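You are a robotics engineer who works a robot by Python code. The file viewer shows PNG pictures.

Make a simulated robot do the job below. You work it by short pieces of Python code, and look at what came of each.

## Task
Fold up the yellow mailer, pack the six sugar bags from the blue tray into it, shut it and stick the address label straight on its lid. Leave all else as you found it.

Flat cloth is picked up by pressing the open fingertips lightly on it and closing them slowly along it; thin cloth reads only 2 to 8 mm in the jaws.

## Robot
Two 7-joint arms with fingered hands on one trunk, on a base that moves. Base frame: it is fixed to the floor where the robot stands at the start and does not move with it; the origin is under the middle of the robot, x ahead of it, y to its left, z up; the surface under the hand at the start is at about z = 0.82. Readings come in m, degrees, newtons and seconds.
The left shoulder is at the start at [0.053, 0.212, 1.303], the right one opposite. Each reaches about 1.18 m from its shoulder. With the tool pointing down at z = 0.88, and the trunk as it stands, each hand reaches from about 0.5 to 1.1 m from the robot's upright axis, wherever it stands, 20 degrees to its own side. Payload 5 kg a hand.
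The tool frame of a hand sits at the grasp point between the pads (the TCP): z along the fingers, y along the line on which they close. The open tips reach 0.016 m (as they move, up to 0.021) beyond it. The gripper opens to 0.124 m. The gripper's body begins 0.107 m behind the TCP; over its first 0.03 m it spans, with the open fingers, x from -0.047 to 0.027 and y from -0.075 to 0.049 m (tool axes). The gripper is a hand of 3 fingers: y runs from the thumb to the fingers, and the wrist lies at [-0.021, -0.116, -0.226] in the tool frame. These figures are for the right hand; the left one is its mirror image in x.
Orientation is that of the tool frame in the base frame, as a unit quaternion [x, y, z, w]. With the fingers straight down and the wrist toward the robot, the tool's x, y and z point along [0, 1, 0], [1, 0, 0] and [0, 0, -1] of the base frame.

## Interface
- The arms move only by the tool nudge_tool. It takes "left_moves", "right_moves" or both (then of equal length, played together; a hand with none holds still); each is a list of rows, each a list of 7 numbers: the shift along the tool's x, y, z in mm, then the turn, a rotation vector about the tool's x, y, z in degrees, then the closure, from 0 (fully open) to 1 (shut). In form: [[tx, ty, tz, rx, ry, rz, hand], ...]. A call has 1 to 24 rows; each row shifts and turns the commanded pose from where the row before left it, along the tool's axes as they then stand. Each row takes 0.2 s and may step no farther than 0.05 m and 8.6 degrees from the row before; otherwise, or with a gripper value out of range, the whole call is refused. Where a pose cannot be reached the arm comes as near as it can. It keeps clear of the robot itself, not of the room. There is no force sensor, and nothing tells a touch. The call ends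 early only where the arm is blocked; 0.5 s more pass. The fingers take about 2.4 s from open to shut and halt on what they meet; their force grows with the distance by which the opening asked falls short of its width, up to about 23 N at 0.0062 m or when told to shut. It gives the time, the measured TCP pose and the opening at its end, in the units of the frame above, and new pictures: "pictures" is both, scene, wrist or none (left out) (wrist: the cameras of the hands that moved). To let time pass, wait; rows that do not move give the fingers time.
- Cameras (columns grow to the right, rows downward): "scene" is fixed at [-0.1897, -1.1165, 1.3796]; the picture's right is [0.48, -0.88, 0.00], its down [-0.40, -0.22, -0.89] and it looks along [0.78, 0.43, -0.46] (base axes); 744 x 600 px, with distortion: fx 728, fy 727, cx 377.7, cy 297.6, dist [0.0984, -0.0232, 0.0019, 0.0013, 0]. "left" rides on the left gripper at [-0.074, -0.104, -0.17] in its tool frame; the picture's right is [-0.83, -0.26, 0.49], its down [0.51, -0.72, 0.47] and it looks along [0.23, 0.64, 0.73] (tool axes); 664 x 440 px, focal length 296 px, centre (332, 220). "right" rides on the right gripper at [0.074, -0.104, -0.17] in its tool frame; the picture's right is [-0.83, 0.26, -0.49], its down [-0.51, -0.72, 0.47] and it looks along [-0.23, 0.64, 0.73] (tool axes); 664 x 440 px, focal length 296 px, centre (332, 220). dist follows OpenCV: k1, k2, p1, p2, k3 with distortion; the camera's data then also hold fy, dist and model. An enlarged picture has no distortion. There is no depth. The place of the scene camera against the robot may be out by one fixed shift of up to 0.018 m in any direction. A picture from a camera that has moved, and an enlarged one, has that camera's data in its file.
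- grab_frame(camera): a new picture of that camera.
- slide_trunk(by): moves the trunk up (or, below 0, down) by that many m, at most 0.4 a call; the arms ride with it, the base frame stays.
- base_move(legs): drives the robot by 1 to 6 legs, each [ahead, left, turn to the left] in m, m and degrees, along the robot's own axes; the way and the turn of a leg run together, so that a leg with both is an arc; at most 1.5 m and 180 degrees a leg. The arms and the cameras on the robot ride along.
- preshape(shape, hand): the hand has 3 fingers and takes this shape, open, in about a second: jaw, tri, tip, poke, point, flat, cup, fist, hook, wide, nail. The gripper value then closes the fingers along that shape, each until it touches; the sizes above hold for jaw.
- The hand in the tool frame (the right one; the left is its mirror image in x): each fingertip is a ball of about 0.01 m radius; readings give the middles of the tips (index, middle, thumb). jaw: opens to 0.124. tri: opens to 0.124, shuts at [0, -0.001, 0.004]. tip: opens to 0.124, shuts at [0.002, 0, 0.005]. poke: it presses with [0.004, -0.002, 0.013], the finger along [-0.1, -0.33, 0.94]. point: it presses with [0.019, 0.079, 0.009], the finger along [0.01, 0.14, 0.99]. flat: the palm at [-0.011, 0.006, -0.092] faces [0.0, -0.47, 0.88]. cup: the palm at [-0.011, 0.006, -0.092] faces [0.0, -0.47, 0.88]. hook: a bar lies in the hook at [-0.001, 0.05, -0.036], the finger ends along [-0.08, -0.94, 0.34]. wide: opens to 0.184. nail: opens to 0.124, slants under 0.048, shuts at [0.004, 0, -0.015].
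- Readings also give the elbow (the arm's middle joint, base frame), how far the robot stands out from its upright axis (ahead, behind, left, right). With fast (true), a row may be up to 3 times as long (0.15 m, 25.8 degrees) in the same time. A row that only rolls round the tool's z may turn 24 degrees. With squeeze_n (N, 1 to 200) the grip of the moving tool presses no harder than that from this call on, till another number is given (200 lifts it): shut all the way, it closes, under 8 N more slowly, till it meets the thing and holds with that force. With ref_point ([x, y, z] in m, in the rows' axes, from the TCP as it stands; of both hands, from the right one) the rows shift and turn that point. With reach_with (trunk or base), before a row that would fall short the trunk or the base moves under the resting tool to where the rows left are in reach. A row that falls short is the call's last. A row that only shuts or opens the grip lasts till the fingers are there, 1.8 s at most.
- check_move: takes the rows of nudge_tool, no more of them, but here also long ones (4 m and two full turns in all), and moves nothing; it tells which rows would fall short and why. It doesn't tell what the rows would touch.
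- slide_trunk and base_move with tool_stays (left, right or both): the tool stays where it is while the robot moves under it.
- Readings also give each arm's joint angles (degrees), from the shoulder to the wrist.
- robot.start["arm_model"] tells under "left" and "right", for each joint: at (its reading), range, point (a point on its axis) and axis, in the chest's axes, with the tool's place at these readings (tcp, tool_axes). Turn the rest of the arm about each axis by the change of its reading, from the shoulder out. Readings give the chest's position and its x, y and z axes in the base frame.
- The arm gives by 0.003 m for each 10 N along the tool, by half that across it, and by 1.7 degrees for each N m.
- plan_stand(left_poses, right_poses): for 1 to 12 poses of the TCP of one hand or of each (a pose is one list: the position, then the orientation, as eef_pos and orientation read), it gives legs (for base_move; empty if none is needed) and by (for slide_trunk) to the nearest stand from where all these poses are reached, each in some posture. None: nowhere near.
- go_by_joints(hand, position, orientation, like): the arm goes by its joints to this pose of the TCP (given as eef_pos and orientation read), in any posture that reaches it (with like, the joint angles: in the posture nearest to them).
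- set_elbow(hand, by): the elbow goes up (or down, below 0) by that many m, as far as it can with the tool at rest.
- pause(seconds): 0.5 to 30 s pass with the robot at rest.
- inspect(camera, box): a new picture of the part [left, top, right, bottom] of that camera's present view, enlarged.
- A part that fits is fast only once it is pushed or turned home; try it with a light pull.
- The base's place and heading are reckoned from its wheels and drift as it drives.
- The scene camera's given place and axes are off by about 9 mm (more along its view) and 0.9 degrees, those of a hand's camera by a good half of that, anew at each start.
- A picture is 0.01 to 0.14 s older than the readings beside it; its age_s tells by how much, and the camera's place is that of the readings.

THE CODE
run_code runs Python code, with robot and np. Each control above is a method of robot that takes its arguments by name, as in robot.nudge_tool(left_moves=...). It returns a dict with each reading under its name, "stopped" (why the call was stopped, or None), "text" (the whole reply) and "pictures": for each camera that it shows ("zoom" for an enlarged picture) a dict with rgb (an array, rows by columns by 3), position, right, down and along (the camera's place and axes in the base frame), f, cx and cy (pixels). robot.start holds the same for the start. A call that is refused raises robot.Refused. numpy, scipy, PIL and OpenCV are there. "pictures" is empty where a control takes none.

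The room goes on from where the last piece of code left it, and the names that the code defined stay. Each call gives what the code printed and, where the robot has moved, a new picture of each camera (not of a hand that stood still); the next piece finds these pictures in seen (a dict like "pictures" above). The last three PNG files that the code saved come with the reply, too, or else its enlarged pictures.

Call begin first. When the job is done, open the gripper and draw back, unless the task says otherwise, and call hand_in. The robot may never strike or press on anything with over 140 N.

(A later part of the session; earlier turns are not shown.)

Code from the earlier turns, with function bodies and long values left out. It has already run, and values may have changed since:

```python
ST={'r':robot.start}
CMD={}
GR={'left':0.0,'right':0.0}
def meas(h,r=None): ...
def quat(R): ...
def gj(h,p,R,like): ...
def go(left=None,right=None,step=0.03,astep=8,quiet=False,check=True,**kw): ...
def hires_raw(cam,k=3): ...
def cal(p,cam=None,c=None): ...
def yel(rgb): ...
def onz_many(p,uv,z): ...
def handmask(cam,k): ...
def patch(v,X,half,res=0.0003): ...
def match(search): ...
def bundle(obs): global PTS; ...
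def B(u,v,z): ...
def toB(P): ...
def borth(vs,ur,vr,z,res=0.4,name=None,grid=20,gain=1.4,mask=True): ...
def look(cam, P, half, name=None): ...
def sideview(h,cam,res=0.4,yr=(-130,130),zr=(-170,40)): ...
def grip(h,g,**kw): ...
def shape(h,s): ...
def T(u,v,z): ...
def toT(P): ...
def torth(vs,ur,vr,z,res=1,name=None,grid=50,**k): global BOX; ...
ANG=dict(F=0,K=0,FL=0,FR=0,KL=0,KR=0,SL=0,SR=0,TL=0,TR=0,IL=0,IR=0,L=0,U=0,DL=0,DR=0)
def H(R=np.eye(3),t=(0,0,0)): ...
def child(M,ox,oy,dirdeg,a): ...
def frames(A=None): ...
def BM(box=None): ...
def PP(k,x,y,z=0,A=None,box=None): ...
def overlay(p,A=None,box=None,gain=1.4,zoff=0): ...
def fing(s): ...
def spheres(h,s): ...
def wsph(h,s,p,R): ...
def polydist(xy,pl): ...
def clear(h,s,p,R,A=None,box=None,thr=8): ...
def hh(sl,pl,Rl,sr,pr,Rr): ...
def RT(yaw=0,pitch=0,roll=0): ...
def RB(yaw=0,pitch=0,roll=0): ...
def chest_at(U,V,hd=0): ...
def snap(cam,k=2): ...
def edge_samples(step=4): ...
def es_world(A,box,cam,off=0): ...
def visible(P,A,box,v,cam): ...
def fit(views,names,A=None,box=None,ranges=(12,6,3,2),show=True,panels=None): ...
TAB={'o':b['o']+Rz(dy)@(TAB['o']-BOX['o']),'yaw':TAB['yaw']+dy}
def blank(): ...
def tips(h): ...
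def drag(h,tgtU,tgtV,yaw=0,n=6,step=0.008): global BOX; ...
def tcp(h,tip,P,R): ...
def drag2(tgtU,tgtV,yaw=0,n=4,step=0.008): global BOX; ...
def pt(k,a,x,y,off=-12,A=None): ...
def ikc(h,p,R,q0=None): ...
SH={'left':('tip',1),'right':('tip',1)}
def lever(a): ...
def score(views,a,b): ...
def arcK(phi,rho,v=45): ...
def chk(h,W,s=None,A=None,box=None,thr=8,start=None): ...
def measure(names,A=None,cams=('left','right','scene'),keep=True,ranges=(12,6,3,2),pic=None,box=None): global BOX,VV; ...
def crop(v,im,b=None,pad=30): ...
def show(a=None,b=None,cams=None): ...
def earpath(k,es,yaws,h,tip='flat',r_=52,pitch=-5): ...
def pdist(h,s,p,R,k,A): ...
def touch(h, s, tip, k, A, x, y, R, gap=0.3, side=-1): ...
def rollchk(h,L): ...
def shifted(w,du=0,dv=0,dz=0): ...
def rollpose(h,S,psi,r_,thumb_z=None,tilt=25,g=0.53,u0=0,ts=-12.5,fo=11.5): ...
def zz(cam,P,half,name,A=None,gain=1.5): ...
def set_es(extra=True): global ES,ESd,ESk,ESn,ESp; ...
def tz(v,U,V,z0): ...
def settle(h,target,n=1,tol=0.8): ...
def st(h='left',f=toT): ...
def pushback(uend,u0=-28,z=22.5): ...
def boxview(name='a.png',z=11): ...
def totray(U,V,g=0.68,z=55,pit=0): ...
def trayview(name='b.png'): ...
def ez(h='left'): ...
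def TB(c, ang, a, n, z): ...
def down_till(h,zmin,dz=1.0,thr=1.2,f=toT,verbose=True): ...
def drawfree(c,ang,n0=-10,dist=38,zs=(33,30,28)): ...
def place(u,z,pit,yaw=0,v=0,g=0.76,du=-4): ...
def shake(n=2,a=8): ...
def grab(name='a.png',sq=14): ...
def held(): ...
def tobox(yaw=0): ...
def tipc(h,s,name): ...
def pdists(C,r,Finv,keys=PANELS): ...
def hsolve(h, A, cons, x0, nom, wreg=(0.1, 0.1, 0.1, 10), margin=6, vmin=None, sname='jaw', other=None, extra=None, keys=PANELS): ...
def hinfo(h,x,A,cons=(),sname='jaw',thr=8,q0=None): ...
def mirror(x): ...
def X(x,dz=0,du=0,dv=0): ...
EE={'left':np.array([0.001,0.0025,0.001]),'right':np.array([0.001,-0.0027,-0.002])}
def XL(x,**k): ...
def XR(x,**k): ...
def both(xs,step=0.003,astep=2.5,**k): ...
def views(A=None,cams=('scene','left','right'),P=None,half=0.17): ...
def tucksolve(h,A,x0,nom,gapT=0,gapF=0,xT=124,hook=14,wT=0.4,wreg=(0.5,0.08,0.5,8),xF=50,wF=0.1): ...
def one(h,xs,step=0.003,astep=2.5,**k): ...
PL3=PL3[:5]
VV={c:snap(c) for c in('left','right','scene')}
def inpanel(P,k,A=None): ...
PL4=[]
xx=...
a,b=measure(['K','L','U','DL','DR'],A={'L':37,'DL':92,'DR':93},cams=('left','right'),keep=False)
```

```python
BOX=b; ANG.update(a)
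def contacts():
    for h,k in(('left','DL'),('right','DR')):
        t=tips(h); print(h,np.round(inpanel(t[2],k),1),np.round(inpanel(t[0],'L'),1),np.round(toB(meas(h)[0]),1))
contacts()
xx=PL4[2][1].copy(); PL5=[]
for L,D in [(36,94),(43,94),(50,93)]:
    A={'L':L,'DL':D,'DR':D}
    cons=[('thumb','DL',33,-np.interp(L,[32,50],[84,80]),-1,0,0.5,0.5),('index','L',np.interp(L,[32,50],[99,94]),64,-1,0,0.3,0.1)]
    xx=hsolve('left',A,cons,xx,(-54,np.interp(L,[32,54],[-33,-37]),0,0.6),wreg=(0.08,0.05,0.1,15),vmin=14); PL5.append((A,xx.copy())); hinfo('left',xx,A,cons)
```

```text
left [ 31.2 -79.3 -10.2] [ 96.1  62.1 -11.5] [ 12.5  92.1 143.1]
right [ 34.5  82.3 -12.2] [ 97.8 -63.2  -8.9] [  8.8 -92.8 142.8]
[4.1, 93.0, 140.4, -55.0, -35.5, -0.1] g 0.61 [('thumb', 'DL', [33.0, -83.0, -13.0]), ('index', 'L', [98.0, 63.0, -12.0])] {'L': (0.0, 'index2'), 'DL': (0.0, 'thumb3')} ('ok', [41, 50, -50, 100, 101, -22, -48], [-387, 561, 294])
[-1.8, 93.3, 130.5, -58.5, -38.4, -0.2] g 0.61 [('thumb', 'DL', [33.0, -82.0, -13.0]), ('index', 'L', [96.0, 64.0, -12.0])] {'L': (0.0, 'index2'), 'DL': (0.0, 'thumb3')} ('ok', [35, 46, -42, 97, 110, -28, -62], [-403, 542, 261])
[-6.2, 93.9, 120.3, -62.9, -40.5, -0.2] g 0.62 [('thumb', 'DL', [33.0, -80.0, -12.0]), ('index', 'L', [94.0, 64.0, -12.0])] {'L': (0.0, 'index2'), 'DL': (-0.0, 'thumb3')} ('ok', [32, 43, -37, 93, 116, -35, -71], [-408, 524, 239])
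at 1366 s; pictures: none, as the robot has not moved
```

```python
xx=PL4[2][1].copy(); PL5=[]
for L,D in [(37,94),(44,94),(51,93)]:
    A={'L':L,'DL':D,'DR':D}
    cons=[('thumb','DL',31,-np.interp(L,[32,50],[80,78]),-1,0,0.5,0.5),('index','L',np.interp(L,[32,50],[96,92]),64,-1,0,0.3,0.1)]
    xx=hsolve('left',A,cons,xx,(-54,np.interp(L,[32,54],[-33,-37]),0,0.6),wreg=(0.08,0.05,0.1,15),vmin=14); PL5.append((A,xx.copy())); hinfo('left',xx,A,cons)
both([p[1] for p in PL5],step=0.002,astep=1.5)
a,b=measure(['K','L','U','DL','DR'],A={'L':50,'DL':92,'DR':93},cams=('left','right','scene'),keep=False)
```

```text
[6.0, 92.9, 137.2, -57.3, -35.7, -0.1] g 0.62 [('thumb', 'DL', [31.0, -79.0, -13.0]), ('index', 'L', [95.0, 63.0, -12.0])] {'L': (0.0, 'index2'), 'DL': (0.0, 'thumb3')} ('ok', [40, 48, -47, 98, 106, -26, -54], [-387, 552, 284])
[0.1, 93.1, 128.1, -60.7, -38.1, -0.2] g 0.62 [('thumb', 'DL', [31.0, -79.0, -13.0]), ('index', 'L', [93.0, 63.0, -12.0])] {'L': (0.0, 'index2'), 'DL': (0.0, 'thumb3')} ('ok', [36, 45, -41, 95, 112, -31, -64], [-398, 537, 258])
[-4.5, 93.6, 118.6, -64.9, -39.7, -0.2] g 0.62 [('thumb', 'DL', [31.0, -78.0, -13.0]), ('index', 'L', [91.0, 64.0, -12.0])] {'L': (0.0, 'index2'), 'DL': (0.0, 'thumb3'), 'SL': (8.0, 'thumb3'), 'TL': (8.0, 'thumb3')} ('ok', [34, 43, -38, 92, 117, -38, -72], [-400, 522, 242])
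left [ -4.2  94.2 120.5] err [1.4 3.4 2.9] w 46.6 [[0.5, 64.8, 138.0], [20.2, 76.7, 137.2], [-14.2, 117.6, 95.0]]
right [ -4.4 -91.6 118.4] err [ 0.1 -1.6 -0.7] w 47.0 [[0.8, -63.2, 136.1], [21.9, -73.4, 135.8], [-14.4, -114.3, 94.7]]
fit n 914 med 0.48 T [90.8 26.1  0. ] yawT 0.59 {} {'K': (92.8, 0), 'L': (48.8, 159), 'U': (60.5, 204), 'DL': (86.7, 29), 'DR': (90.7, 36)}
at 1370 s; pictures: scene, right, left, a.png, b.png, c.png
```

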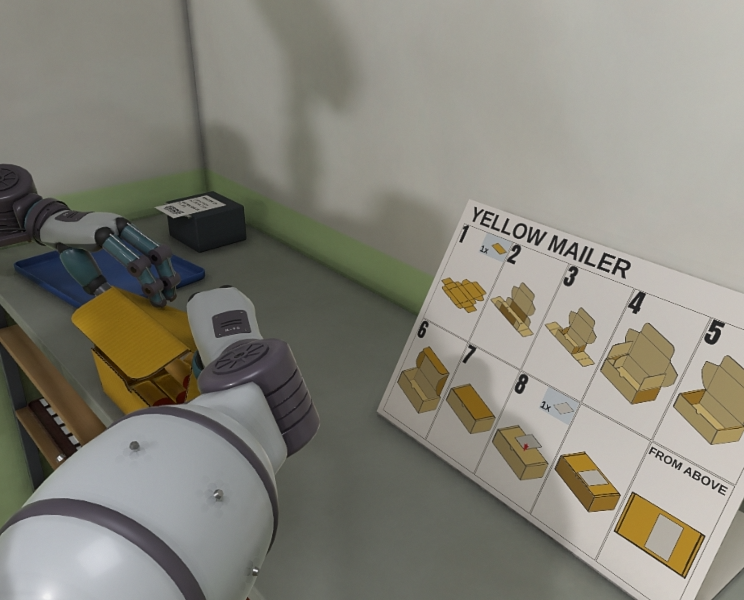

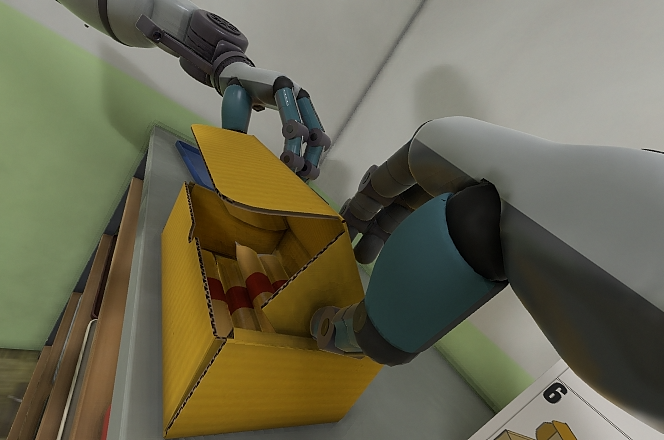

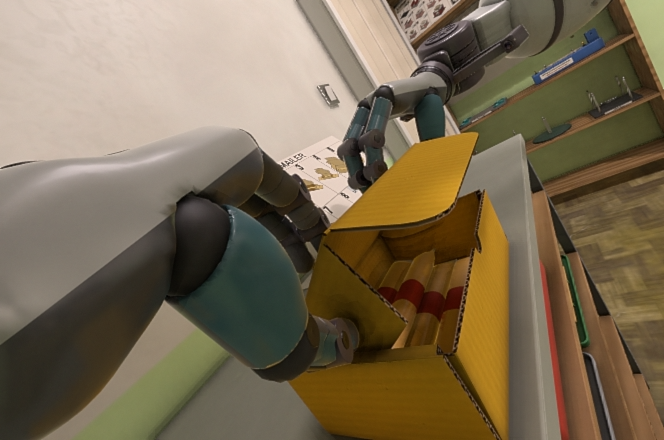

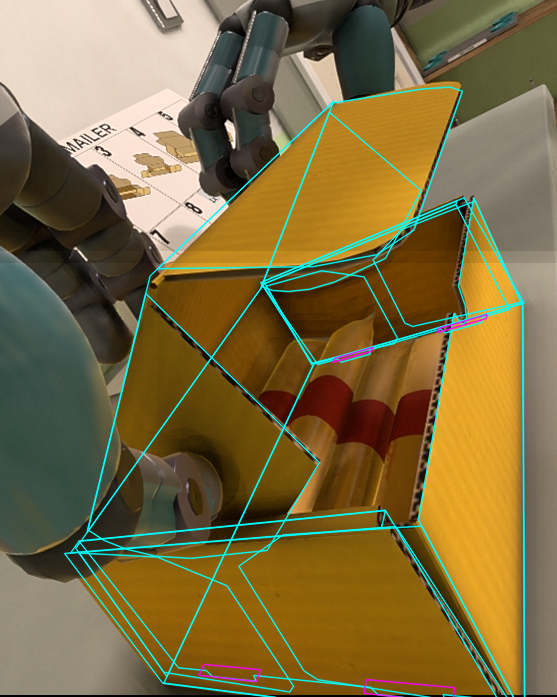

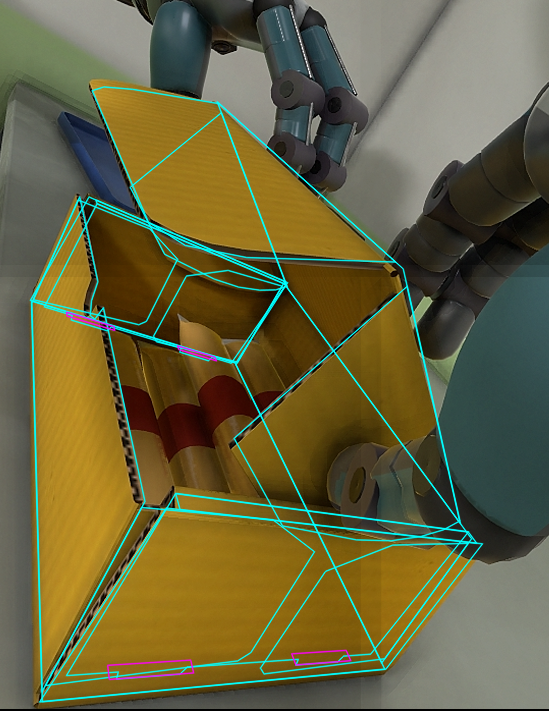

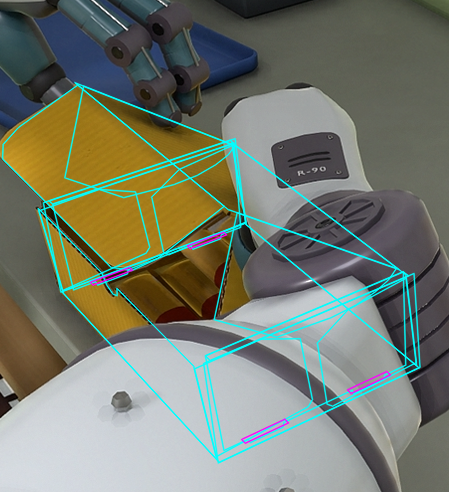

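```python
BOX=b; ANG.update(a); ANG.update(DL=89,DR=90); contacts()
SH['right']=('jaw',GR['right']); oth=wsph('right',SH['right'],*meas('right'))[:2]
def tuckpath(seq,x0,v=20,other=None,xt=37,show=True):
    out=[]; xx=np.array(x0,float)
    for K,al,U,gt,gf in seq:
        A={'K':K,'L':180-K-al,'U':U}
        cons=[('thumb','U',xt,v,-1,gt,0.5,0.3),('index','L',113,v,-1,gf,0.2,0.05)]
        xx=hsolve('left',A,cons,xx,(-8,np.interp(U+38-al,[60,117],[0,-40]),0,0.66),wreg=(0.1,0.03,0.2,5),other=other); out.append((A,xx.copy()))
        if show: print(al,U,end=' '); hinfo('left',xx,A,cons+[('middle','L')])
    return out
P6=tuckpath([(92.5,38.5,60,8,8),(92.5,38.5,60,4,0)],[-48,20,165,-10,0,0,0.65],v=25,other=oth)
xl=PL5[-1][1]
w1=xl+np.array([0,12,8,0,0,0,-0.08]); w2=np.array([-5,125,190,-55,-28,0,0.55]); w3=np.array([-45,70,215,-20,-5,0,0.6]); w4=P6[0][1]+np.array([0,0,25,0,0,0,0])
SH['left']=('jaw',0.56)
chk('left',[X(w1),X(w2),X(w3),X(w4),X(P6[0][1])])
```

```text
left [ 32.6 -77.3 -12.1] [ 92.1  64.5 -10.7] [ -4.   93.8 120.5]
right [ 31.5  75.8 -10.2] [ 89.9 -63.5 -10.1] [ -2.7 -91.9 118.4]
38.5 60 [-44.4, 22.9, 164.8, -3.8, 2.4, 0.0] g 0.59 [('thumb', 'U', [37.0, 25.0, -20.0]), ('index', 'L', [113.0, 13.0, -19.0]), ('middle', 'L', [113.0, 36.0, -20.0])] {'L': (8.0, 'index2'), 'U': (8.0, 'thumb3')} ('ok', [45, 27, -46, 113, 22, -93, 47], [-300, 407, 226])
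38.5 60 [-45.9, 22.8, 159.6, -4.3, 4.8, 0.0] g 0.64 [('thumb', 'U', [37.0, 25.0, -16.0]), ('index', 'L', [113.0, 12.0, -11.0]), ('middle', 'L', [112.0, 35.0, -12.0])] {'L': (-0.0, 'index2'), 'U': (4.0, 'thumb3')} ('ok', [43, 24, -42, 111, 21, -96, 43], [-307, 386, 209])
0 {'L': (3.2, 'index2'), 'DL': (4.8, 'thumb3')} hh 106 ik ok [35, 44, -38, 92, 120, -39, -73] [-400, 532, 252]
1 {} hh 118 ik ok [40, 51, -41, 104, 87, -36, -31] [-392, 570, 304]
2 {} hh 108 ik ok [44, 36, -40, 119, 33, -81, 32] [-329, 477, 252]
3 {} hh 62 ik ok [46, 26, -44, 114, 23, -96, 47] [-292, 401, 230]
4 {} hh 56 ik ok [45, 26, -45, 113, 21, -94, 47] [-302, 403, 222]
at 1370 s; pictures: none, as the robot has not moved
```

```python
A={}
cons=[('thumb','DL',29,-80,-1,6,0.5,0.5),('index','L',90,64,-1,-1,0.5,0.5)]
xo=hsolve('left',A,cons,xl,(-64,-37,0,0.58),wreg=(0.08,0.05,0.1,15),vmin=14); hinfo('left',xo,A,cons)
both([xo],step=0.003)
w1=xo+np.array([3,5,12,0,0,0,0])
one('left',[w1],step=0.005); one('left',[w2,w3,w4],step=0.02,astep=6)
EE['left']=meas('left')[0]-CMD['left'][0]
a,b=measure(['K','L','U'],cams=('left','right','scene'),keep=False)
```

```text
[-2.9, 97.1, 122.1, -67.0, -31.9, 0.1] g 0.60 [('thumb', 'DL', [29.0, -80.0, -19.0]), ('index', 'L', [90.0, 64.0, -11.0])] {'L': (-1.0, 'index2'), 'DL': (6.0, 'thumb3')} ('ok', [41, 46, -45, 92, 111, -40, -63], [-372, 538, 278])
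left [ -3.4  97.3 122.3] err [0.4 3.4 1.2] w 50.0 [[1.6, 64.4, 136.6], [22.1, 75.2, 136.8], [-13.2, 124.3, 100.7]]
right [ -2.1 -96.5 122.4] err [ 0.1 -3.2 -0.2] w 49.6 [[3.4, -64.8, 137.3], [25.0, -73.6, 136.1], [-12.4, -123.2, 102.0]]
left [  0.2 101.  134.9] err [0.5 1.9 1.8] w 50.9 [[5.3, 68.1, 149.2], [27.3, 77.8, 150.2], [-10.9, 127.2, 113.0]]
left [-44.1  22.7 190.7] err [1.  2.6 1.9] w 48.2 [[-10.0, 12.3, 184.4], [-8.1, 35.8, 184.1], [-80.4, 24.4, 187.3]]
fit n 562 med 0.23 T [89.8 26.9  0. ] yawT 0.53 {} {'K': (91.3, 15), 'L': (51.2, 51), 'U': (54.4, 185)}
at 1375 s; pictures: scene, right, left, a.png, b.png, c.png
```

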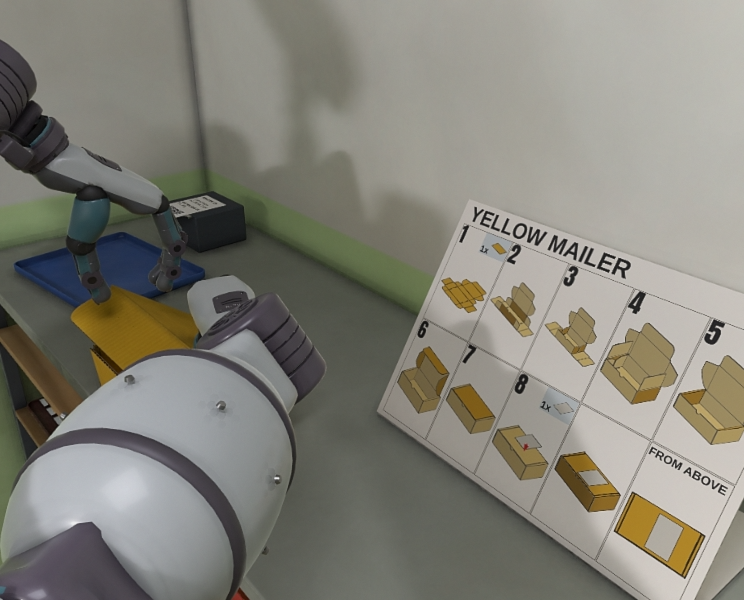

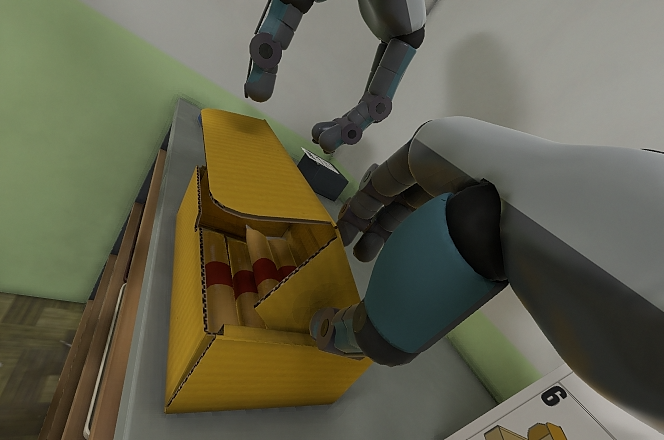

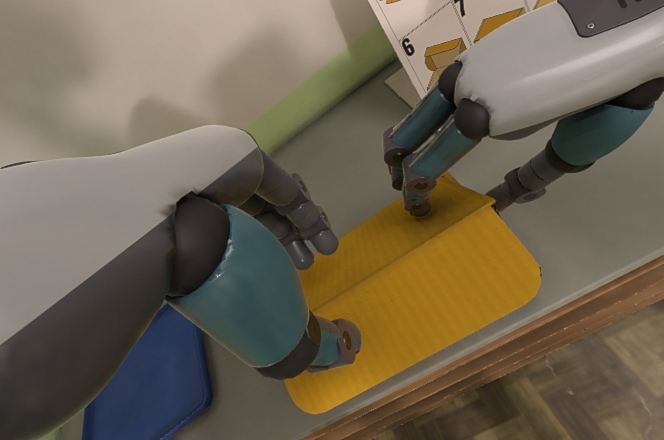

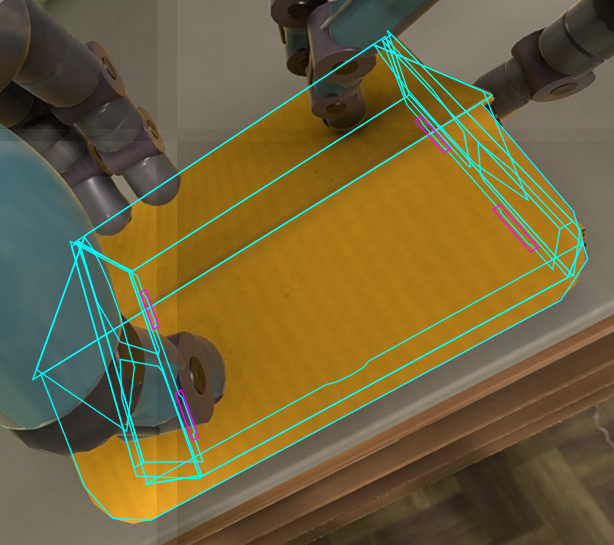

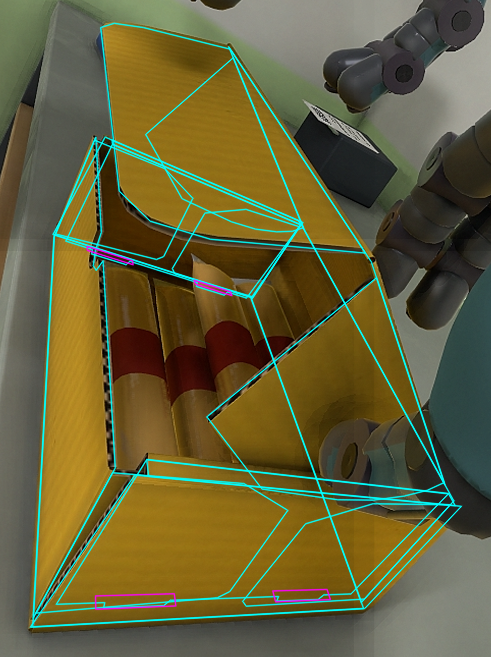

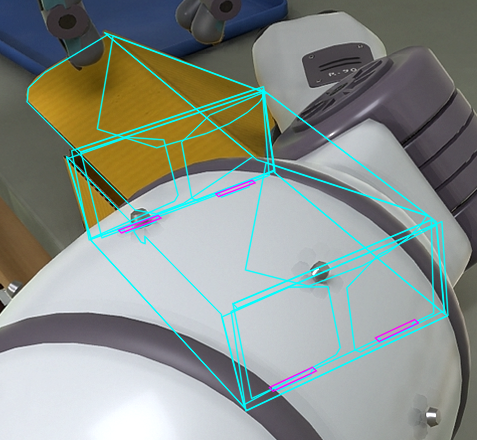

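```python
BOX=b; ANG.update(a)
oth=wsph('right',SH['right'],*meas('right'))[:2]
P6=tuckpath([(91.3,37.5,54.5,8,8),(91.3,37.5,54.5,4,-0.5)],P6[0][1],v=20,other=oth)
one('left',[P6[0][1]],step=0.008); one('left',[P6[1][1]],step=0.003)
oth=wsph('left',SH['left'],*meas('left'))[:2]
cons=[('thumb','K',30,-55,-1,0.5,0.5,0.1),('index','K',30,55,-1,0.5,0.5,0.1)]
xk=hsolve('right',{'K':90},cons,[85,0,35,88,0,-10,0.3],(88,0,0,0.3),wreg=(0.05,0.05,0.05,20),other=oth,margin=10); hinfo('right',xk,{},cons+[('middle','K')],thr=12)
xro=mirror(xo)
WR=[X(xro+np.array([8,-6,14,0,0,0,0])),X(np.array([50,-130,165,75,-20,0,0.5])),X(xk+np.array([25,-70,90,0,0,0,0])),X(xk+np.array([12,0,45,0,0,0,0])),X(xk+np.array([8,0,0,0,0,0,0]))]
chk('right',WR[:2]); chk('right',WR[2:],s=('jaw',xk[6]),start=WR[1][:2])
```

```text
37.5 54.5 [-43.9, 17.9, 164.8, -3.8, 4.6, 0.0] g 0.59 [('thumb', 'U', [37.0, 20.0, -20.0]), ('index', 'L', [113.0, 8.0, -19.0]), ('middle', 'L', [113.0, 31.0, -20.0])] {'L': (8.0, 'index2'), 'U': (8.0, 'thumb3')} ('ok', [55, 32, -57, 111, 31, -90, 56], [-267, 441, 286])
37.5 54.5 [-45.6, 17.8, 159.4, -4.3, 7.6, 0.0] g 0.64 [('thumb', 'U', [37.0, 20.0, -16.0]), ('index', 'L', [113.0, 7.0, -11.0]), ('middle', 'L', [112.0, 30.0, -12.0])] {'L': (-0.5, 'index2'), 'U': (4.0, 'thumb3')} ('ok', [55, 31, -57, 109, 33, -91, 55], [-263, 437, 287])
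left [-43.6  18.6 162.6] err [ 1.6  3.2 -0.3] w 48.2 [[-9.7, 8.3, 155.0], [-7.9, 31.8, 154.7], [-80.0, 20.3, 160.5]]
left [-44.7  18.6 159.5] err [2.3 3.  2. ] w 44.4 [[-14.6, 8.0, 150.7], [-11.8, 31.2, 150.6], [-78.3, 21.5, 159.4]]
[87.9, 0.5, 33.9, 86.1, 0.8, 19.0] g 0.30 [('thumb', 'K', [30.0, -54.0, -14.0]), ('index', 'K', [30.0, 54.0, -13.0]), ('middle', 'K', [21.0, 53.0, -35.0])] {'K': (1.2, 'index2'), 'L': (11.5, 'thumb2')} ('ok', [73, 2, -69, 21, 103, -80, -71], [-146, -193, 374])
0 {'L': (7.5, 'index2')} hh 50 ik ok [48, 45, -54, 92, 112, -35, -61] [-338, -527, 298]
1 {} hh 58 ik ok [61, 41, -59, 82, 109, -52, -58] [-272, -503, 347]
0 {} hh 71 ik ok [78, 10, -68, 29, 105, -86, -67] [-134, -258, 411]
1 {} hh 80 ik ok [76, 3, -69, 24, 104, -81, -68] [-138, -204, 394]
2 {} hh 80 ik XX0.2 [76, -3, -69, 9, 105, -81, -77] [-142, -149, 393]
at 1378 s; pictures: scene, left
```

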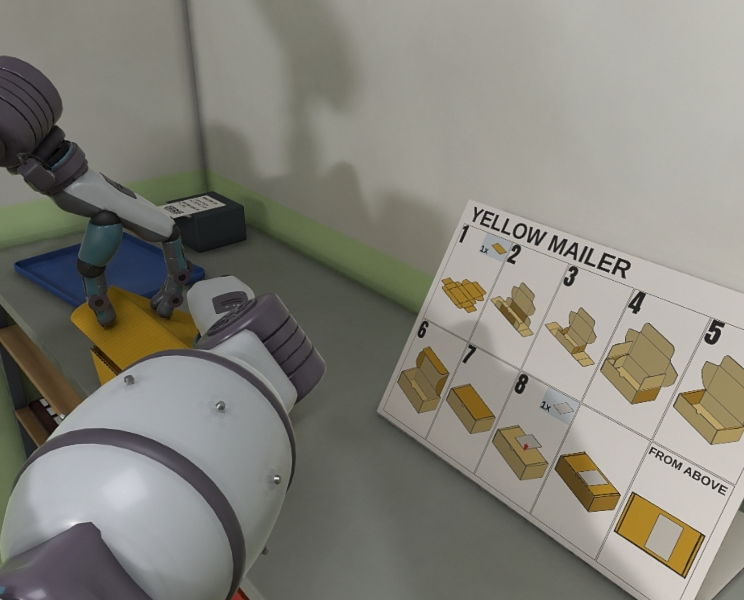

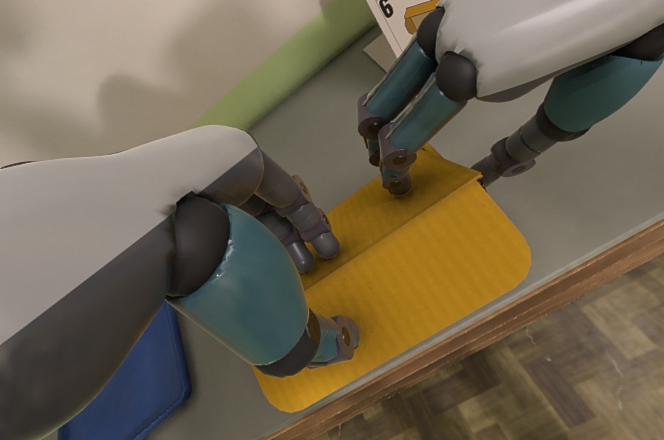

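```python
cons=[('thumb','K',36,-65,-1,2,0.5,0.1),('index','K',36,42,-1,0.5,0.5,0.1)]
xk=hsolve('right',{'K':89},cons,[85,0,35,88,0,10,0.3],(88,-5,0,0.3),wreg=(0.05,0.05,0.3,20),other=oth,margin=4); hinfo('right',xk,{},cons+[('middle','K')],thr=12)
WR=[X(xro+np.array([8,-6,14,0,0,0,0])),X(np.array([50,-130,165,75,-20,0,0.5])),X(xk+np.array([20,-70,90,0,0,0,0])),X(xk+np.array([12,0,45,0,0,0,0])),X(xk+np.array([8,0,0,0,0,0,0]))]
chk('right',WR[2:],s=('jaw',xk[6]),start=WR[1][:2])
go(right=WR[:1],step=0.004,quiet=True); go(right=WR[1:3],step=0.02,astep=6); SH['right']=('jaw',xk[6])
print(toT(ST['r']['right_elbow']),toT(ST['r']['left_elbow'])); st('left',toB)
a,b=measure(['K','L','U'],cams=('left','right','scene'),keep=False)
```

```text
[88.8, -10.9, 40.8, 86.9, 0.1, 7.6] g 0.30 [('thumb', 'K', [36.0, -65.0, -16.0]), ('index', 'K', [35.0, 42.0, -13.0]), ('middle', 'K', [31.0, 42.0, -37.0])] {'K': (2.0, 'index2'), 'L': (5.9, 'thumb2')} ('ok', [70, 14, -72, 47, 101, -68, -65], [-163, -295, 354])
0 {} hh 71 ik ok [75, 21, -70, 52, 103, -74, -63] [-158, -348, 396]
1 {} hh 60 ik ok [73, 15, -71, 48, 101, -70, -62] [-154, -299, 375]
2 {} hh 60 ik ok [71, 13, -72, 44, 101, -68, -66] [-159, -284, 357]
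right pos [ 0.4749 -0.6598  0.9496] err mm [ 0.5 -0.6 -0.7] rot err [0.1 0.3 0.1] w 0.0891 q [75.5, 20.6, -70.1, 50.9, 103.5, -74.7, -63.7]
[-159.5656 -347.4235  396.4   ] [-264.9617  440.2225  287.9   ]
left [-44.8  18.5 158.2] err [2.1 3.  0.7] w 44.1 [[-14.8, 7.9, 149.4], [-11.2, 31.4, 149.5], [-78.5, 21.4, 158.3]]
fit n 513 med 0.07 T [89.5 25.8  0. ] yawT 0.65 {} {'K': (90.7, 33), 'L': (53.4, 44), 'U': (51.5, 141)}
at 1381 s; pictures: scene, right, a.png, b.png, c.png
```

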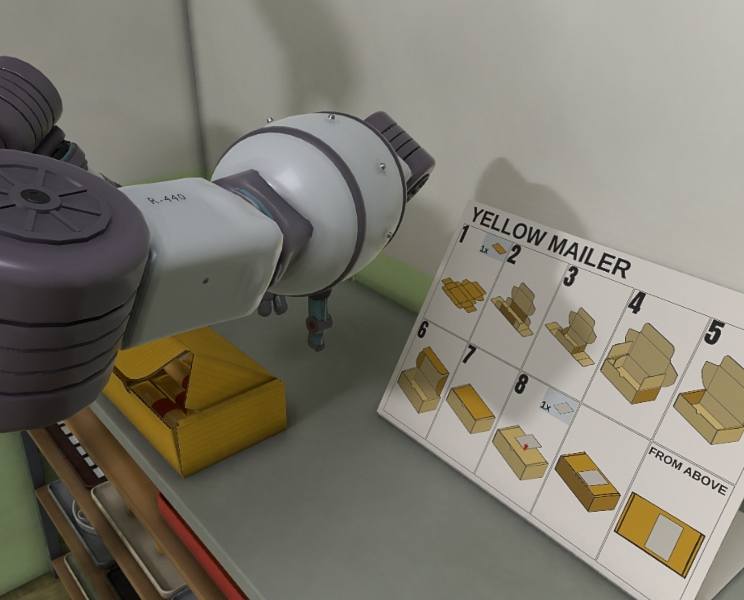

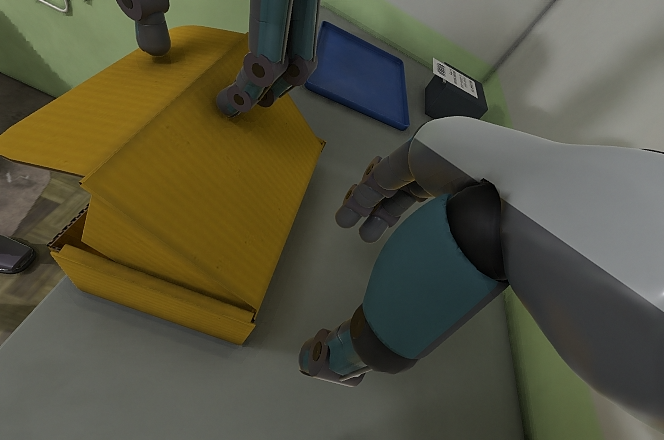

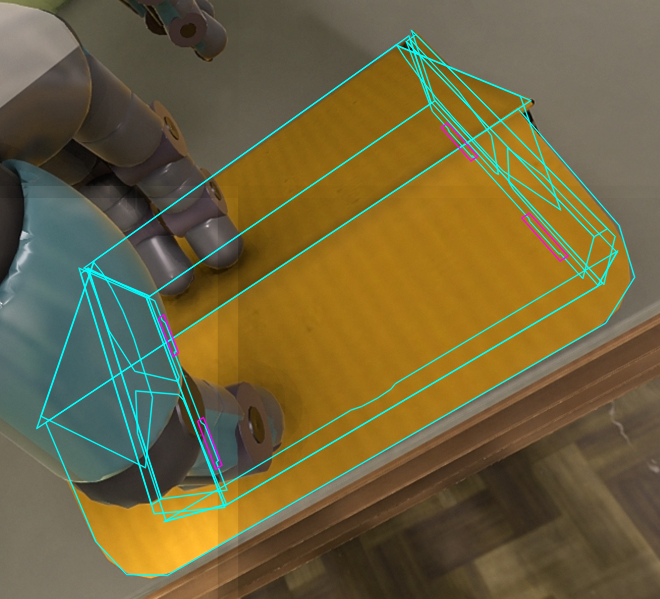

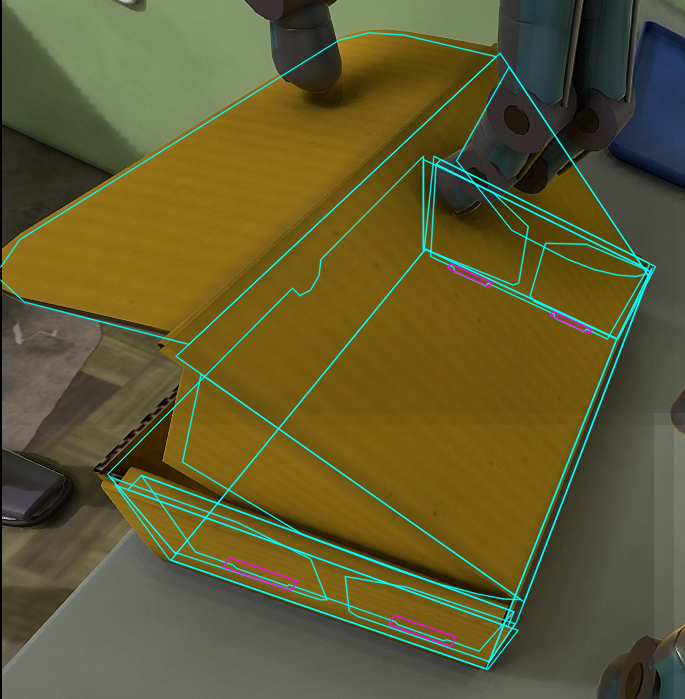

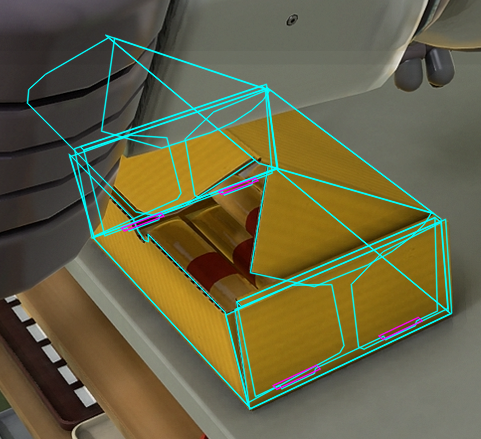

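```python
BOX=b; ANG.update(a); ANG['U']=53
go(right=WR[3:],step=0.01,quiet=True); eR=meas('right')[0]-CMD['right'][0]
w=X(xk+np.array([-1,0,0,0,0,0,0])); go(right=[(w[0]-eR,w[1],w[2])],step=0.003,quiet=True); st('right',toB)
t=tips('left'); print(np.round(inpanel(t[2],'U'),1),np.round(inpanel(t[0],'L'),1),np.round(inpanel(t[1],'L'),1))
EE['left']=np.array([0.0015,0.003,0.001])
P7=tuckpath([(90.5,36,54,0,0),(90.5,36,62,0,0),(90,35.5,71,0,0),(89.5,35,80,0,0)],P6[1][1],v=20)
one('left',[p[1] for p in P7],step=0.0025,astep=2)
a,b=measure(['K','L','U'],A=P7[-1][0],cams=('left','scene'),keep=False)
```

```text
right [ 87.6 -11.6  40.8] err [ 0.5 -2.8 -0.9] w 89.1 [[81.7, 41.2, 37.1], [104.9, 40.7, 33.6], [84.5, -65.4, 36.9]]
[ 33.9  22.4 -17.3] [112.9   8.9 -13.4] [111.3  31.7 -14.6]
36 54 [-46.3, 17.8, 154.9, -4.4, 2.8, 0.0] g 0.65 [('thumb', 'U', [37.0, 20.0, -12.0]), ('index', 'L', [113.0, 7.0, -11.0]), ('middle', 'L', [112.0, 30.0, -12.0])] {'L': (-0.0, 'index2'), 'U': (-0.0, 'thumb3')} ('ok', [54, 32, -58, 112, 28, -88, 57], [-273, 445, 281])
36 62 [-46.5, 17.8, 152.2, -4.4, -2.0, 0.0] g 0.65 [('thumb', 'U', [37.0, 20.0, -12.0]), ('index', 'L', [113.0, 7.0, -11.0]), ('middle', 'L', [112.0, 30.0, -12.0])] {'L': (-0.0, 'index2'), 'U': (-0.0, 'thumb3')} ('ok', [52, 33, -59, 114, 23, -85, 59], [-284, 453, 275])
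35.5 71 [-46.3, 17.9, 148.2, -4.5, -7.9, 0.0] g 0.66 [('thumb', 'U', [37.0, 20.0, -12.0]), ('index', 'L', [113.0, 7.0, -11.0]), ('middle', 'L', [112.0, 30.0, -12.0])] {'L': (-0.0, 'index2'), 'U': (-0.0, 'thumb3')} ('ok', [50, 35, -60, 116, 16, -82, 61], [-299, 461, 267])
35 80 [-45.6, 17.9, 144.2, -4.7, -13.9, 0.0] g 0.66 [('thumb', 'U', [37.0, 20.0, -12.0]), ('index', 'L', [113.0, 7.0, -12.0]), ('middle', 'L', [112.0, 31.0, -12.0])] {'L': (0.0, 'index2'), 'U': (-0.0, 'thumb3')} ('ok', [48, 36, -61, 118, 8, -79, 63], [-314, 467, 258])
left [-47.1  17.4 146. ] err [-0.   3.   2.8] w 42.4 [[-16.9, 6.8, 148.9], [-14.7, 30.2, 148.0], [-77.7, 19.1, 135.9]]
fit n 489 med 0.22 T [90.7 25.9  0. ] yawT 0.64 {} {'K': (90.0, 27), 'L': (56.6, 30), 'U': (72.1, 85)}
at 1389 s; pictures: scene, right, left, a.png, b.png
```

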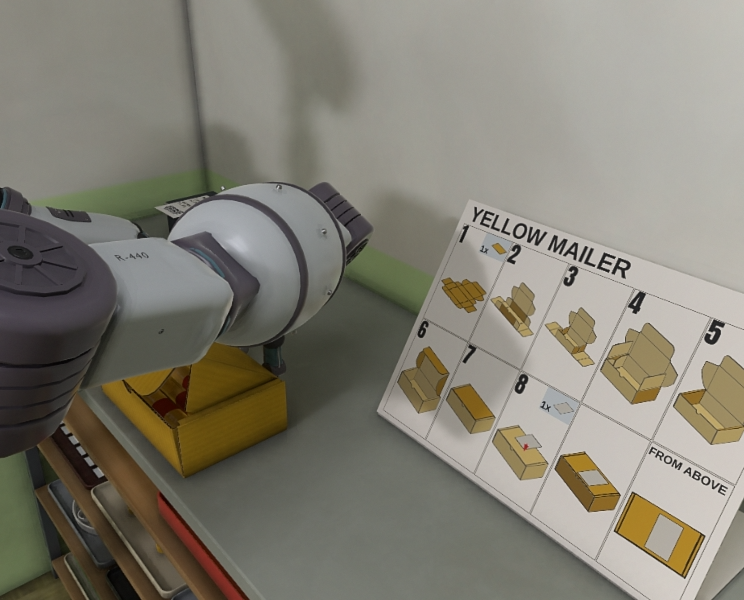

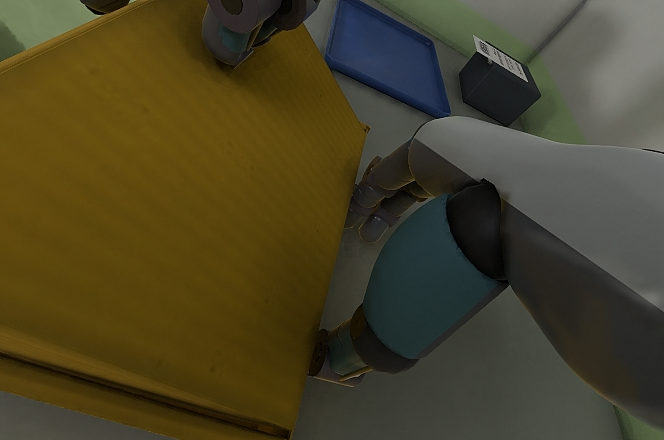

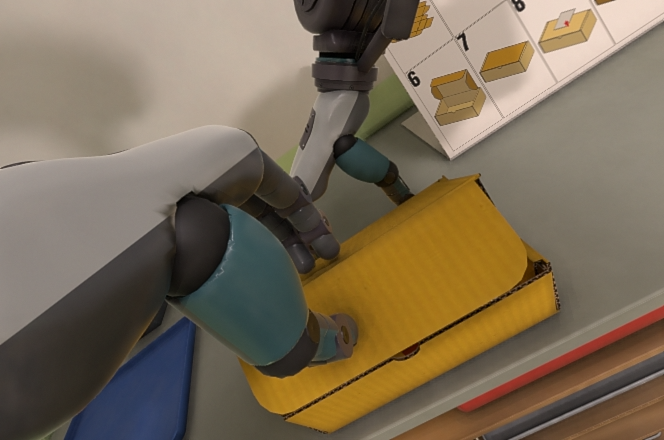

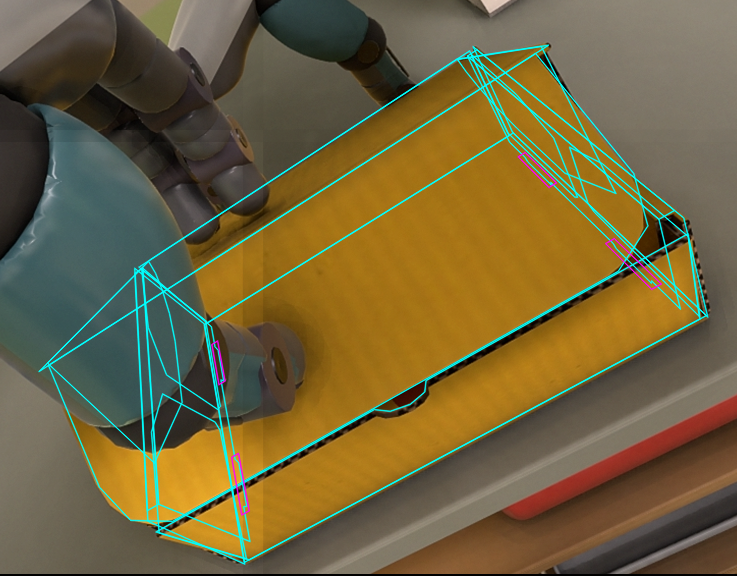

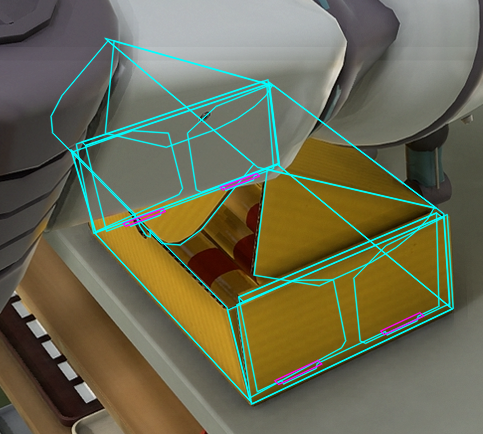

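```python
BOX=b; ANG.update(a)
def state():
    al=180-ANG['K']-ANG['L']; tip=toB(PP('U',65.5,0,-1.5)); fw=toB(PP('F',71,0,1.5)); t=tips('left')
    print('alpha %.1f U %.1f K %.1f'%(al,ANG['U'],ANG['K']),'tuck tip',np.round(tip[[0,2]],1),'wall top',np.round(fw[[0,2]],1),'thumb',np.round(inpanel(t[2],'U'),1),'idx',np.round(inpanel(t[0],'L'),1))
state()
P8=tuckpath([(89.5,34,80,-2.5,1),(89,34,89,-2.5,1)],P7[-1][1],v=20,xt=36)
one('left',[p[1] for p in P8],step=0.0025,astep=2)
a,b=measure(['K','L','U'],A=P8[-1][0],cams=('left','scene')); state()
```

```text
alpha 33.4 U 72.1 K 90.0 tuck tip [-95.2 107.4] wall top [-74.1  72.4] thumb [ 35.   19.1 -13.6] idx [115.6   6.8 -15.2]
34 80 [-45.5, 17.9, 142.0, -4.8, -17.0, 0.0] g 0.67 [('thumb', 'U', [36.0, 20.0, -10.0]), ('index', 'L', [113.0, 7.0, -13.0]), ('middle', 'L', [112.0, 31.0, -13.0])] {'L': (1.0, 'index2'), 'U': (-2.5, 'thumb3')} ('ok', [47, 36, -62, 118, 4, -76, 65], [-321, 471, 257])
34 89 [-43.6, 18.0, 139.5, -5.1, -22.4, 0.0] g 0.69 [('thumb', 'U', [36.0, 20.0, -10.0]), ('index', 'L', [113.0, 7.0, -13.0]), ('middle', 'L', [112.0, 31.0, -13.0])] {'L': (1.0, 'index2'), 'U': (-2.5, 'thumb3')} ('ok', [45, 37, -63, 119, -3, -73, 67], [-334, 476, 249])
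left [-44.8  17.3 141. ] err [0.1 2.9 2.5] w 37.2 [[-17.3, 6.3, 147.7], [-15.3, 30.2, 146.4], [-72.9, 19.6, 125.8]]
fit n 507 med 0.29 T [93.  25.5  0. ] yawT 0.88 {} {'K': (90.9, 25), 'L': (57.6, 33), 'U': (83.9, 94)}
alpha 31.5 U 83.9 K 90.9 tuck tip [-87.8  92.3] wall top [-74.1  72.4] thumb [ 31.3  20.3 -11.9] idx [114.8   6.8 -17.9]
at 1391 s; pictures: scene, left, a.png, b.png
```

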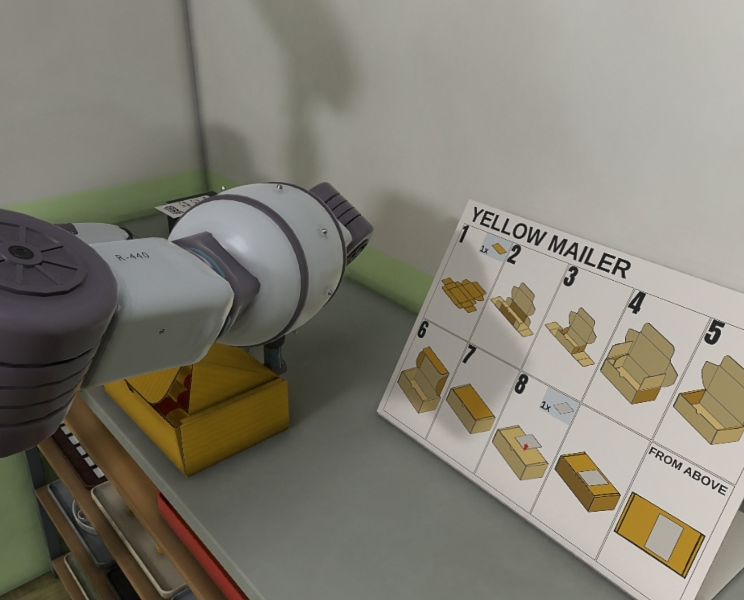

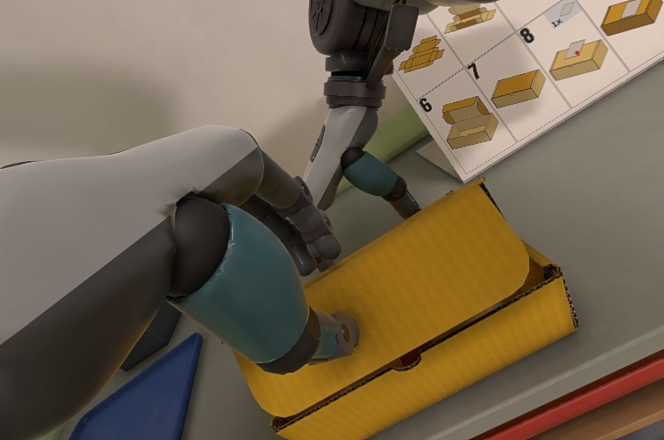

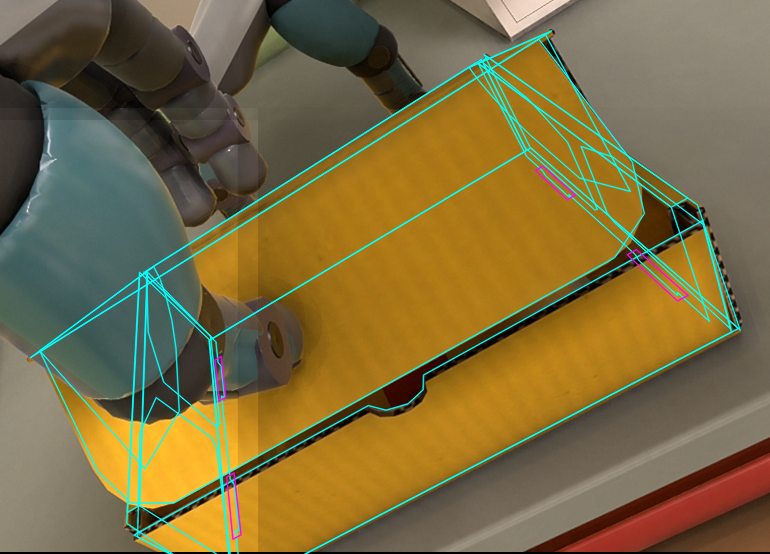

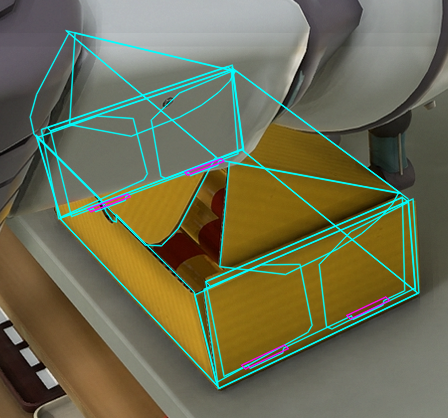

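```python
P9=tuckpath([(90.5,31.5,92,-2.5,3),(90,31.5,100,-2.5,3)],P8[-1][1],v=20,xt=31)
one('left',[p[1] for p in P9],step=0.002,astep=2); st('right',toB)
a,b=measure(['K','L','U'],A=P9[-1][0],cams=('left','scene')); state()
```

```text
31.5 92 [-45.8, 18.1, 136.7, -5.3, -25.0, 0.0] g 0.71 [('thumb', 'U', [31.0, 20.0, -10.0]), ('index', 'L', [113.0, 8.0, -15.0]), ('middle', 'L', [112.0, 31.0, -15.0])] {'L': (3.0, 'index2'), 'U': (-2.5, 'thumb3')} ('ok', [43, 37, -63, 119, -7, -72, 68], [-342, 476, 243])
31.5 100 [-43.8, 18.2, 135.0, -5.6, -29.4, 0.0] g 0.72 [('thumb', 'U', [31.0, 20.0, -10.0]), ('index', 'L', [113.0, 8.0, -15.0]), ('middle', 'L', [112.0, 31.0, -16.0])] {'L': (3.0, 'index2'), 'U': (-2.5, 'thumb3')} ('ok', [42, 37, -64, 119, -14, -69, 71], [-352, 479, 237])
left [-45.6  17.7 136.8] err [-0.4  3.3  2.8] w 35.1 [[-20.3, 6.6, 146.4], [-18.5, 30.3, 145.9], [-68.9, 19.8, 118.9]]
right [ 84.9 -11.6  42.1] err [ 1.3 -3.1  0.4] w 83.3 [[80.1, 40.5, 37.9], [103.7, 39.9, 35.3], [81.8, -62.4, 38.5]]
fit n 498 med 0.26 T [93.5 25.9  0. ] yawT 1.0 {} {'K': (90.2, 26), 'L': (58.8, 1), 'U': (96.3, 99)}
alpha 31.0 U 96.3 K 90.2 tuck tip [-75.1  83.4] wall top [-74.1  72.4] thumb [ 30.9  19.5 -11.1] idx [115.7   6.2 -16.7]
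at 1393 s; pictures: scene, right, left, a.png, b.png
```

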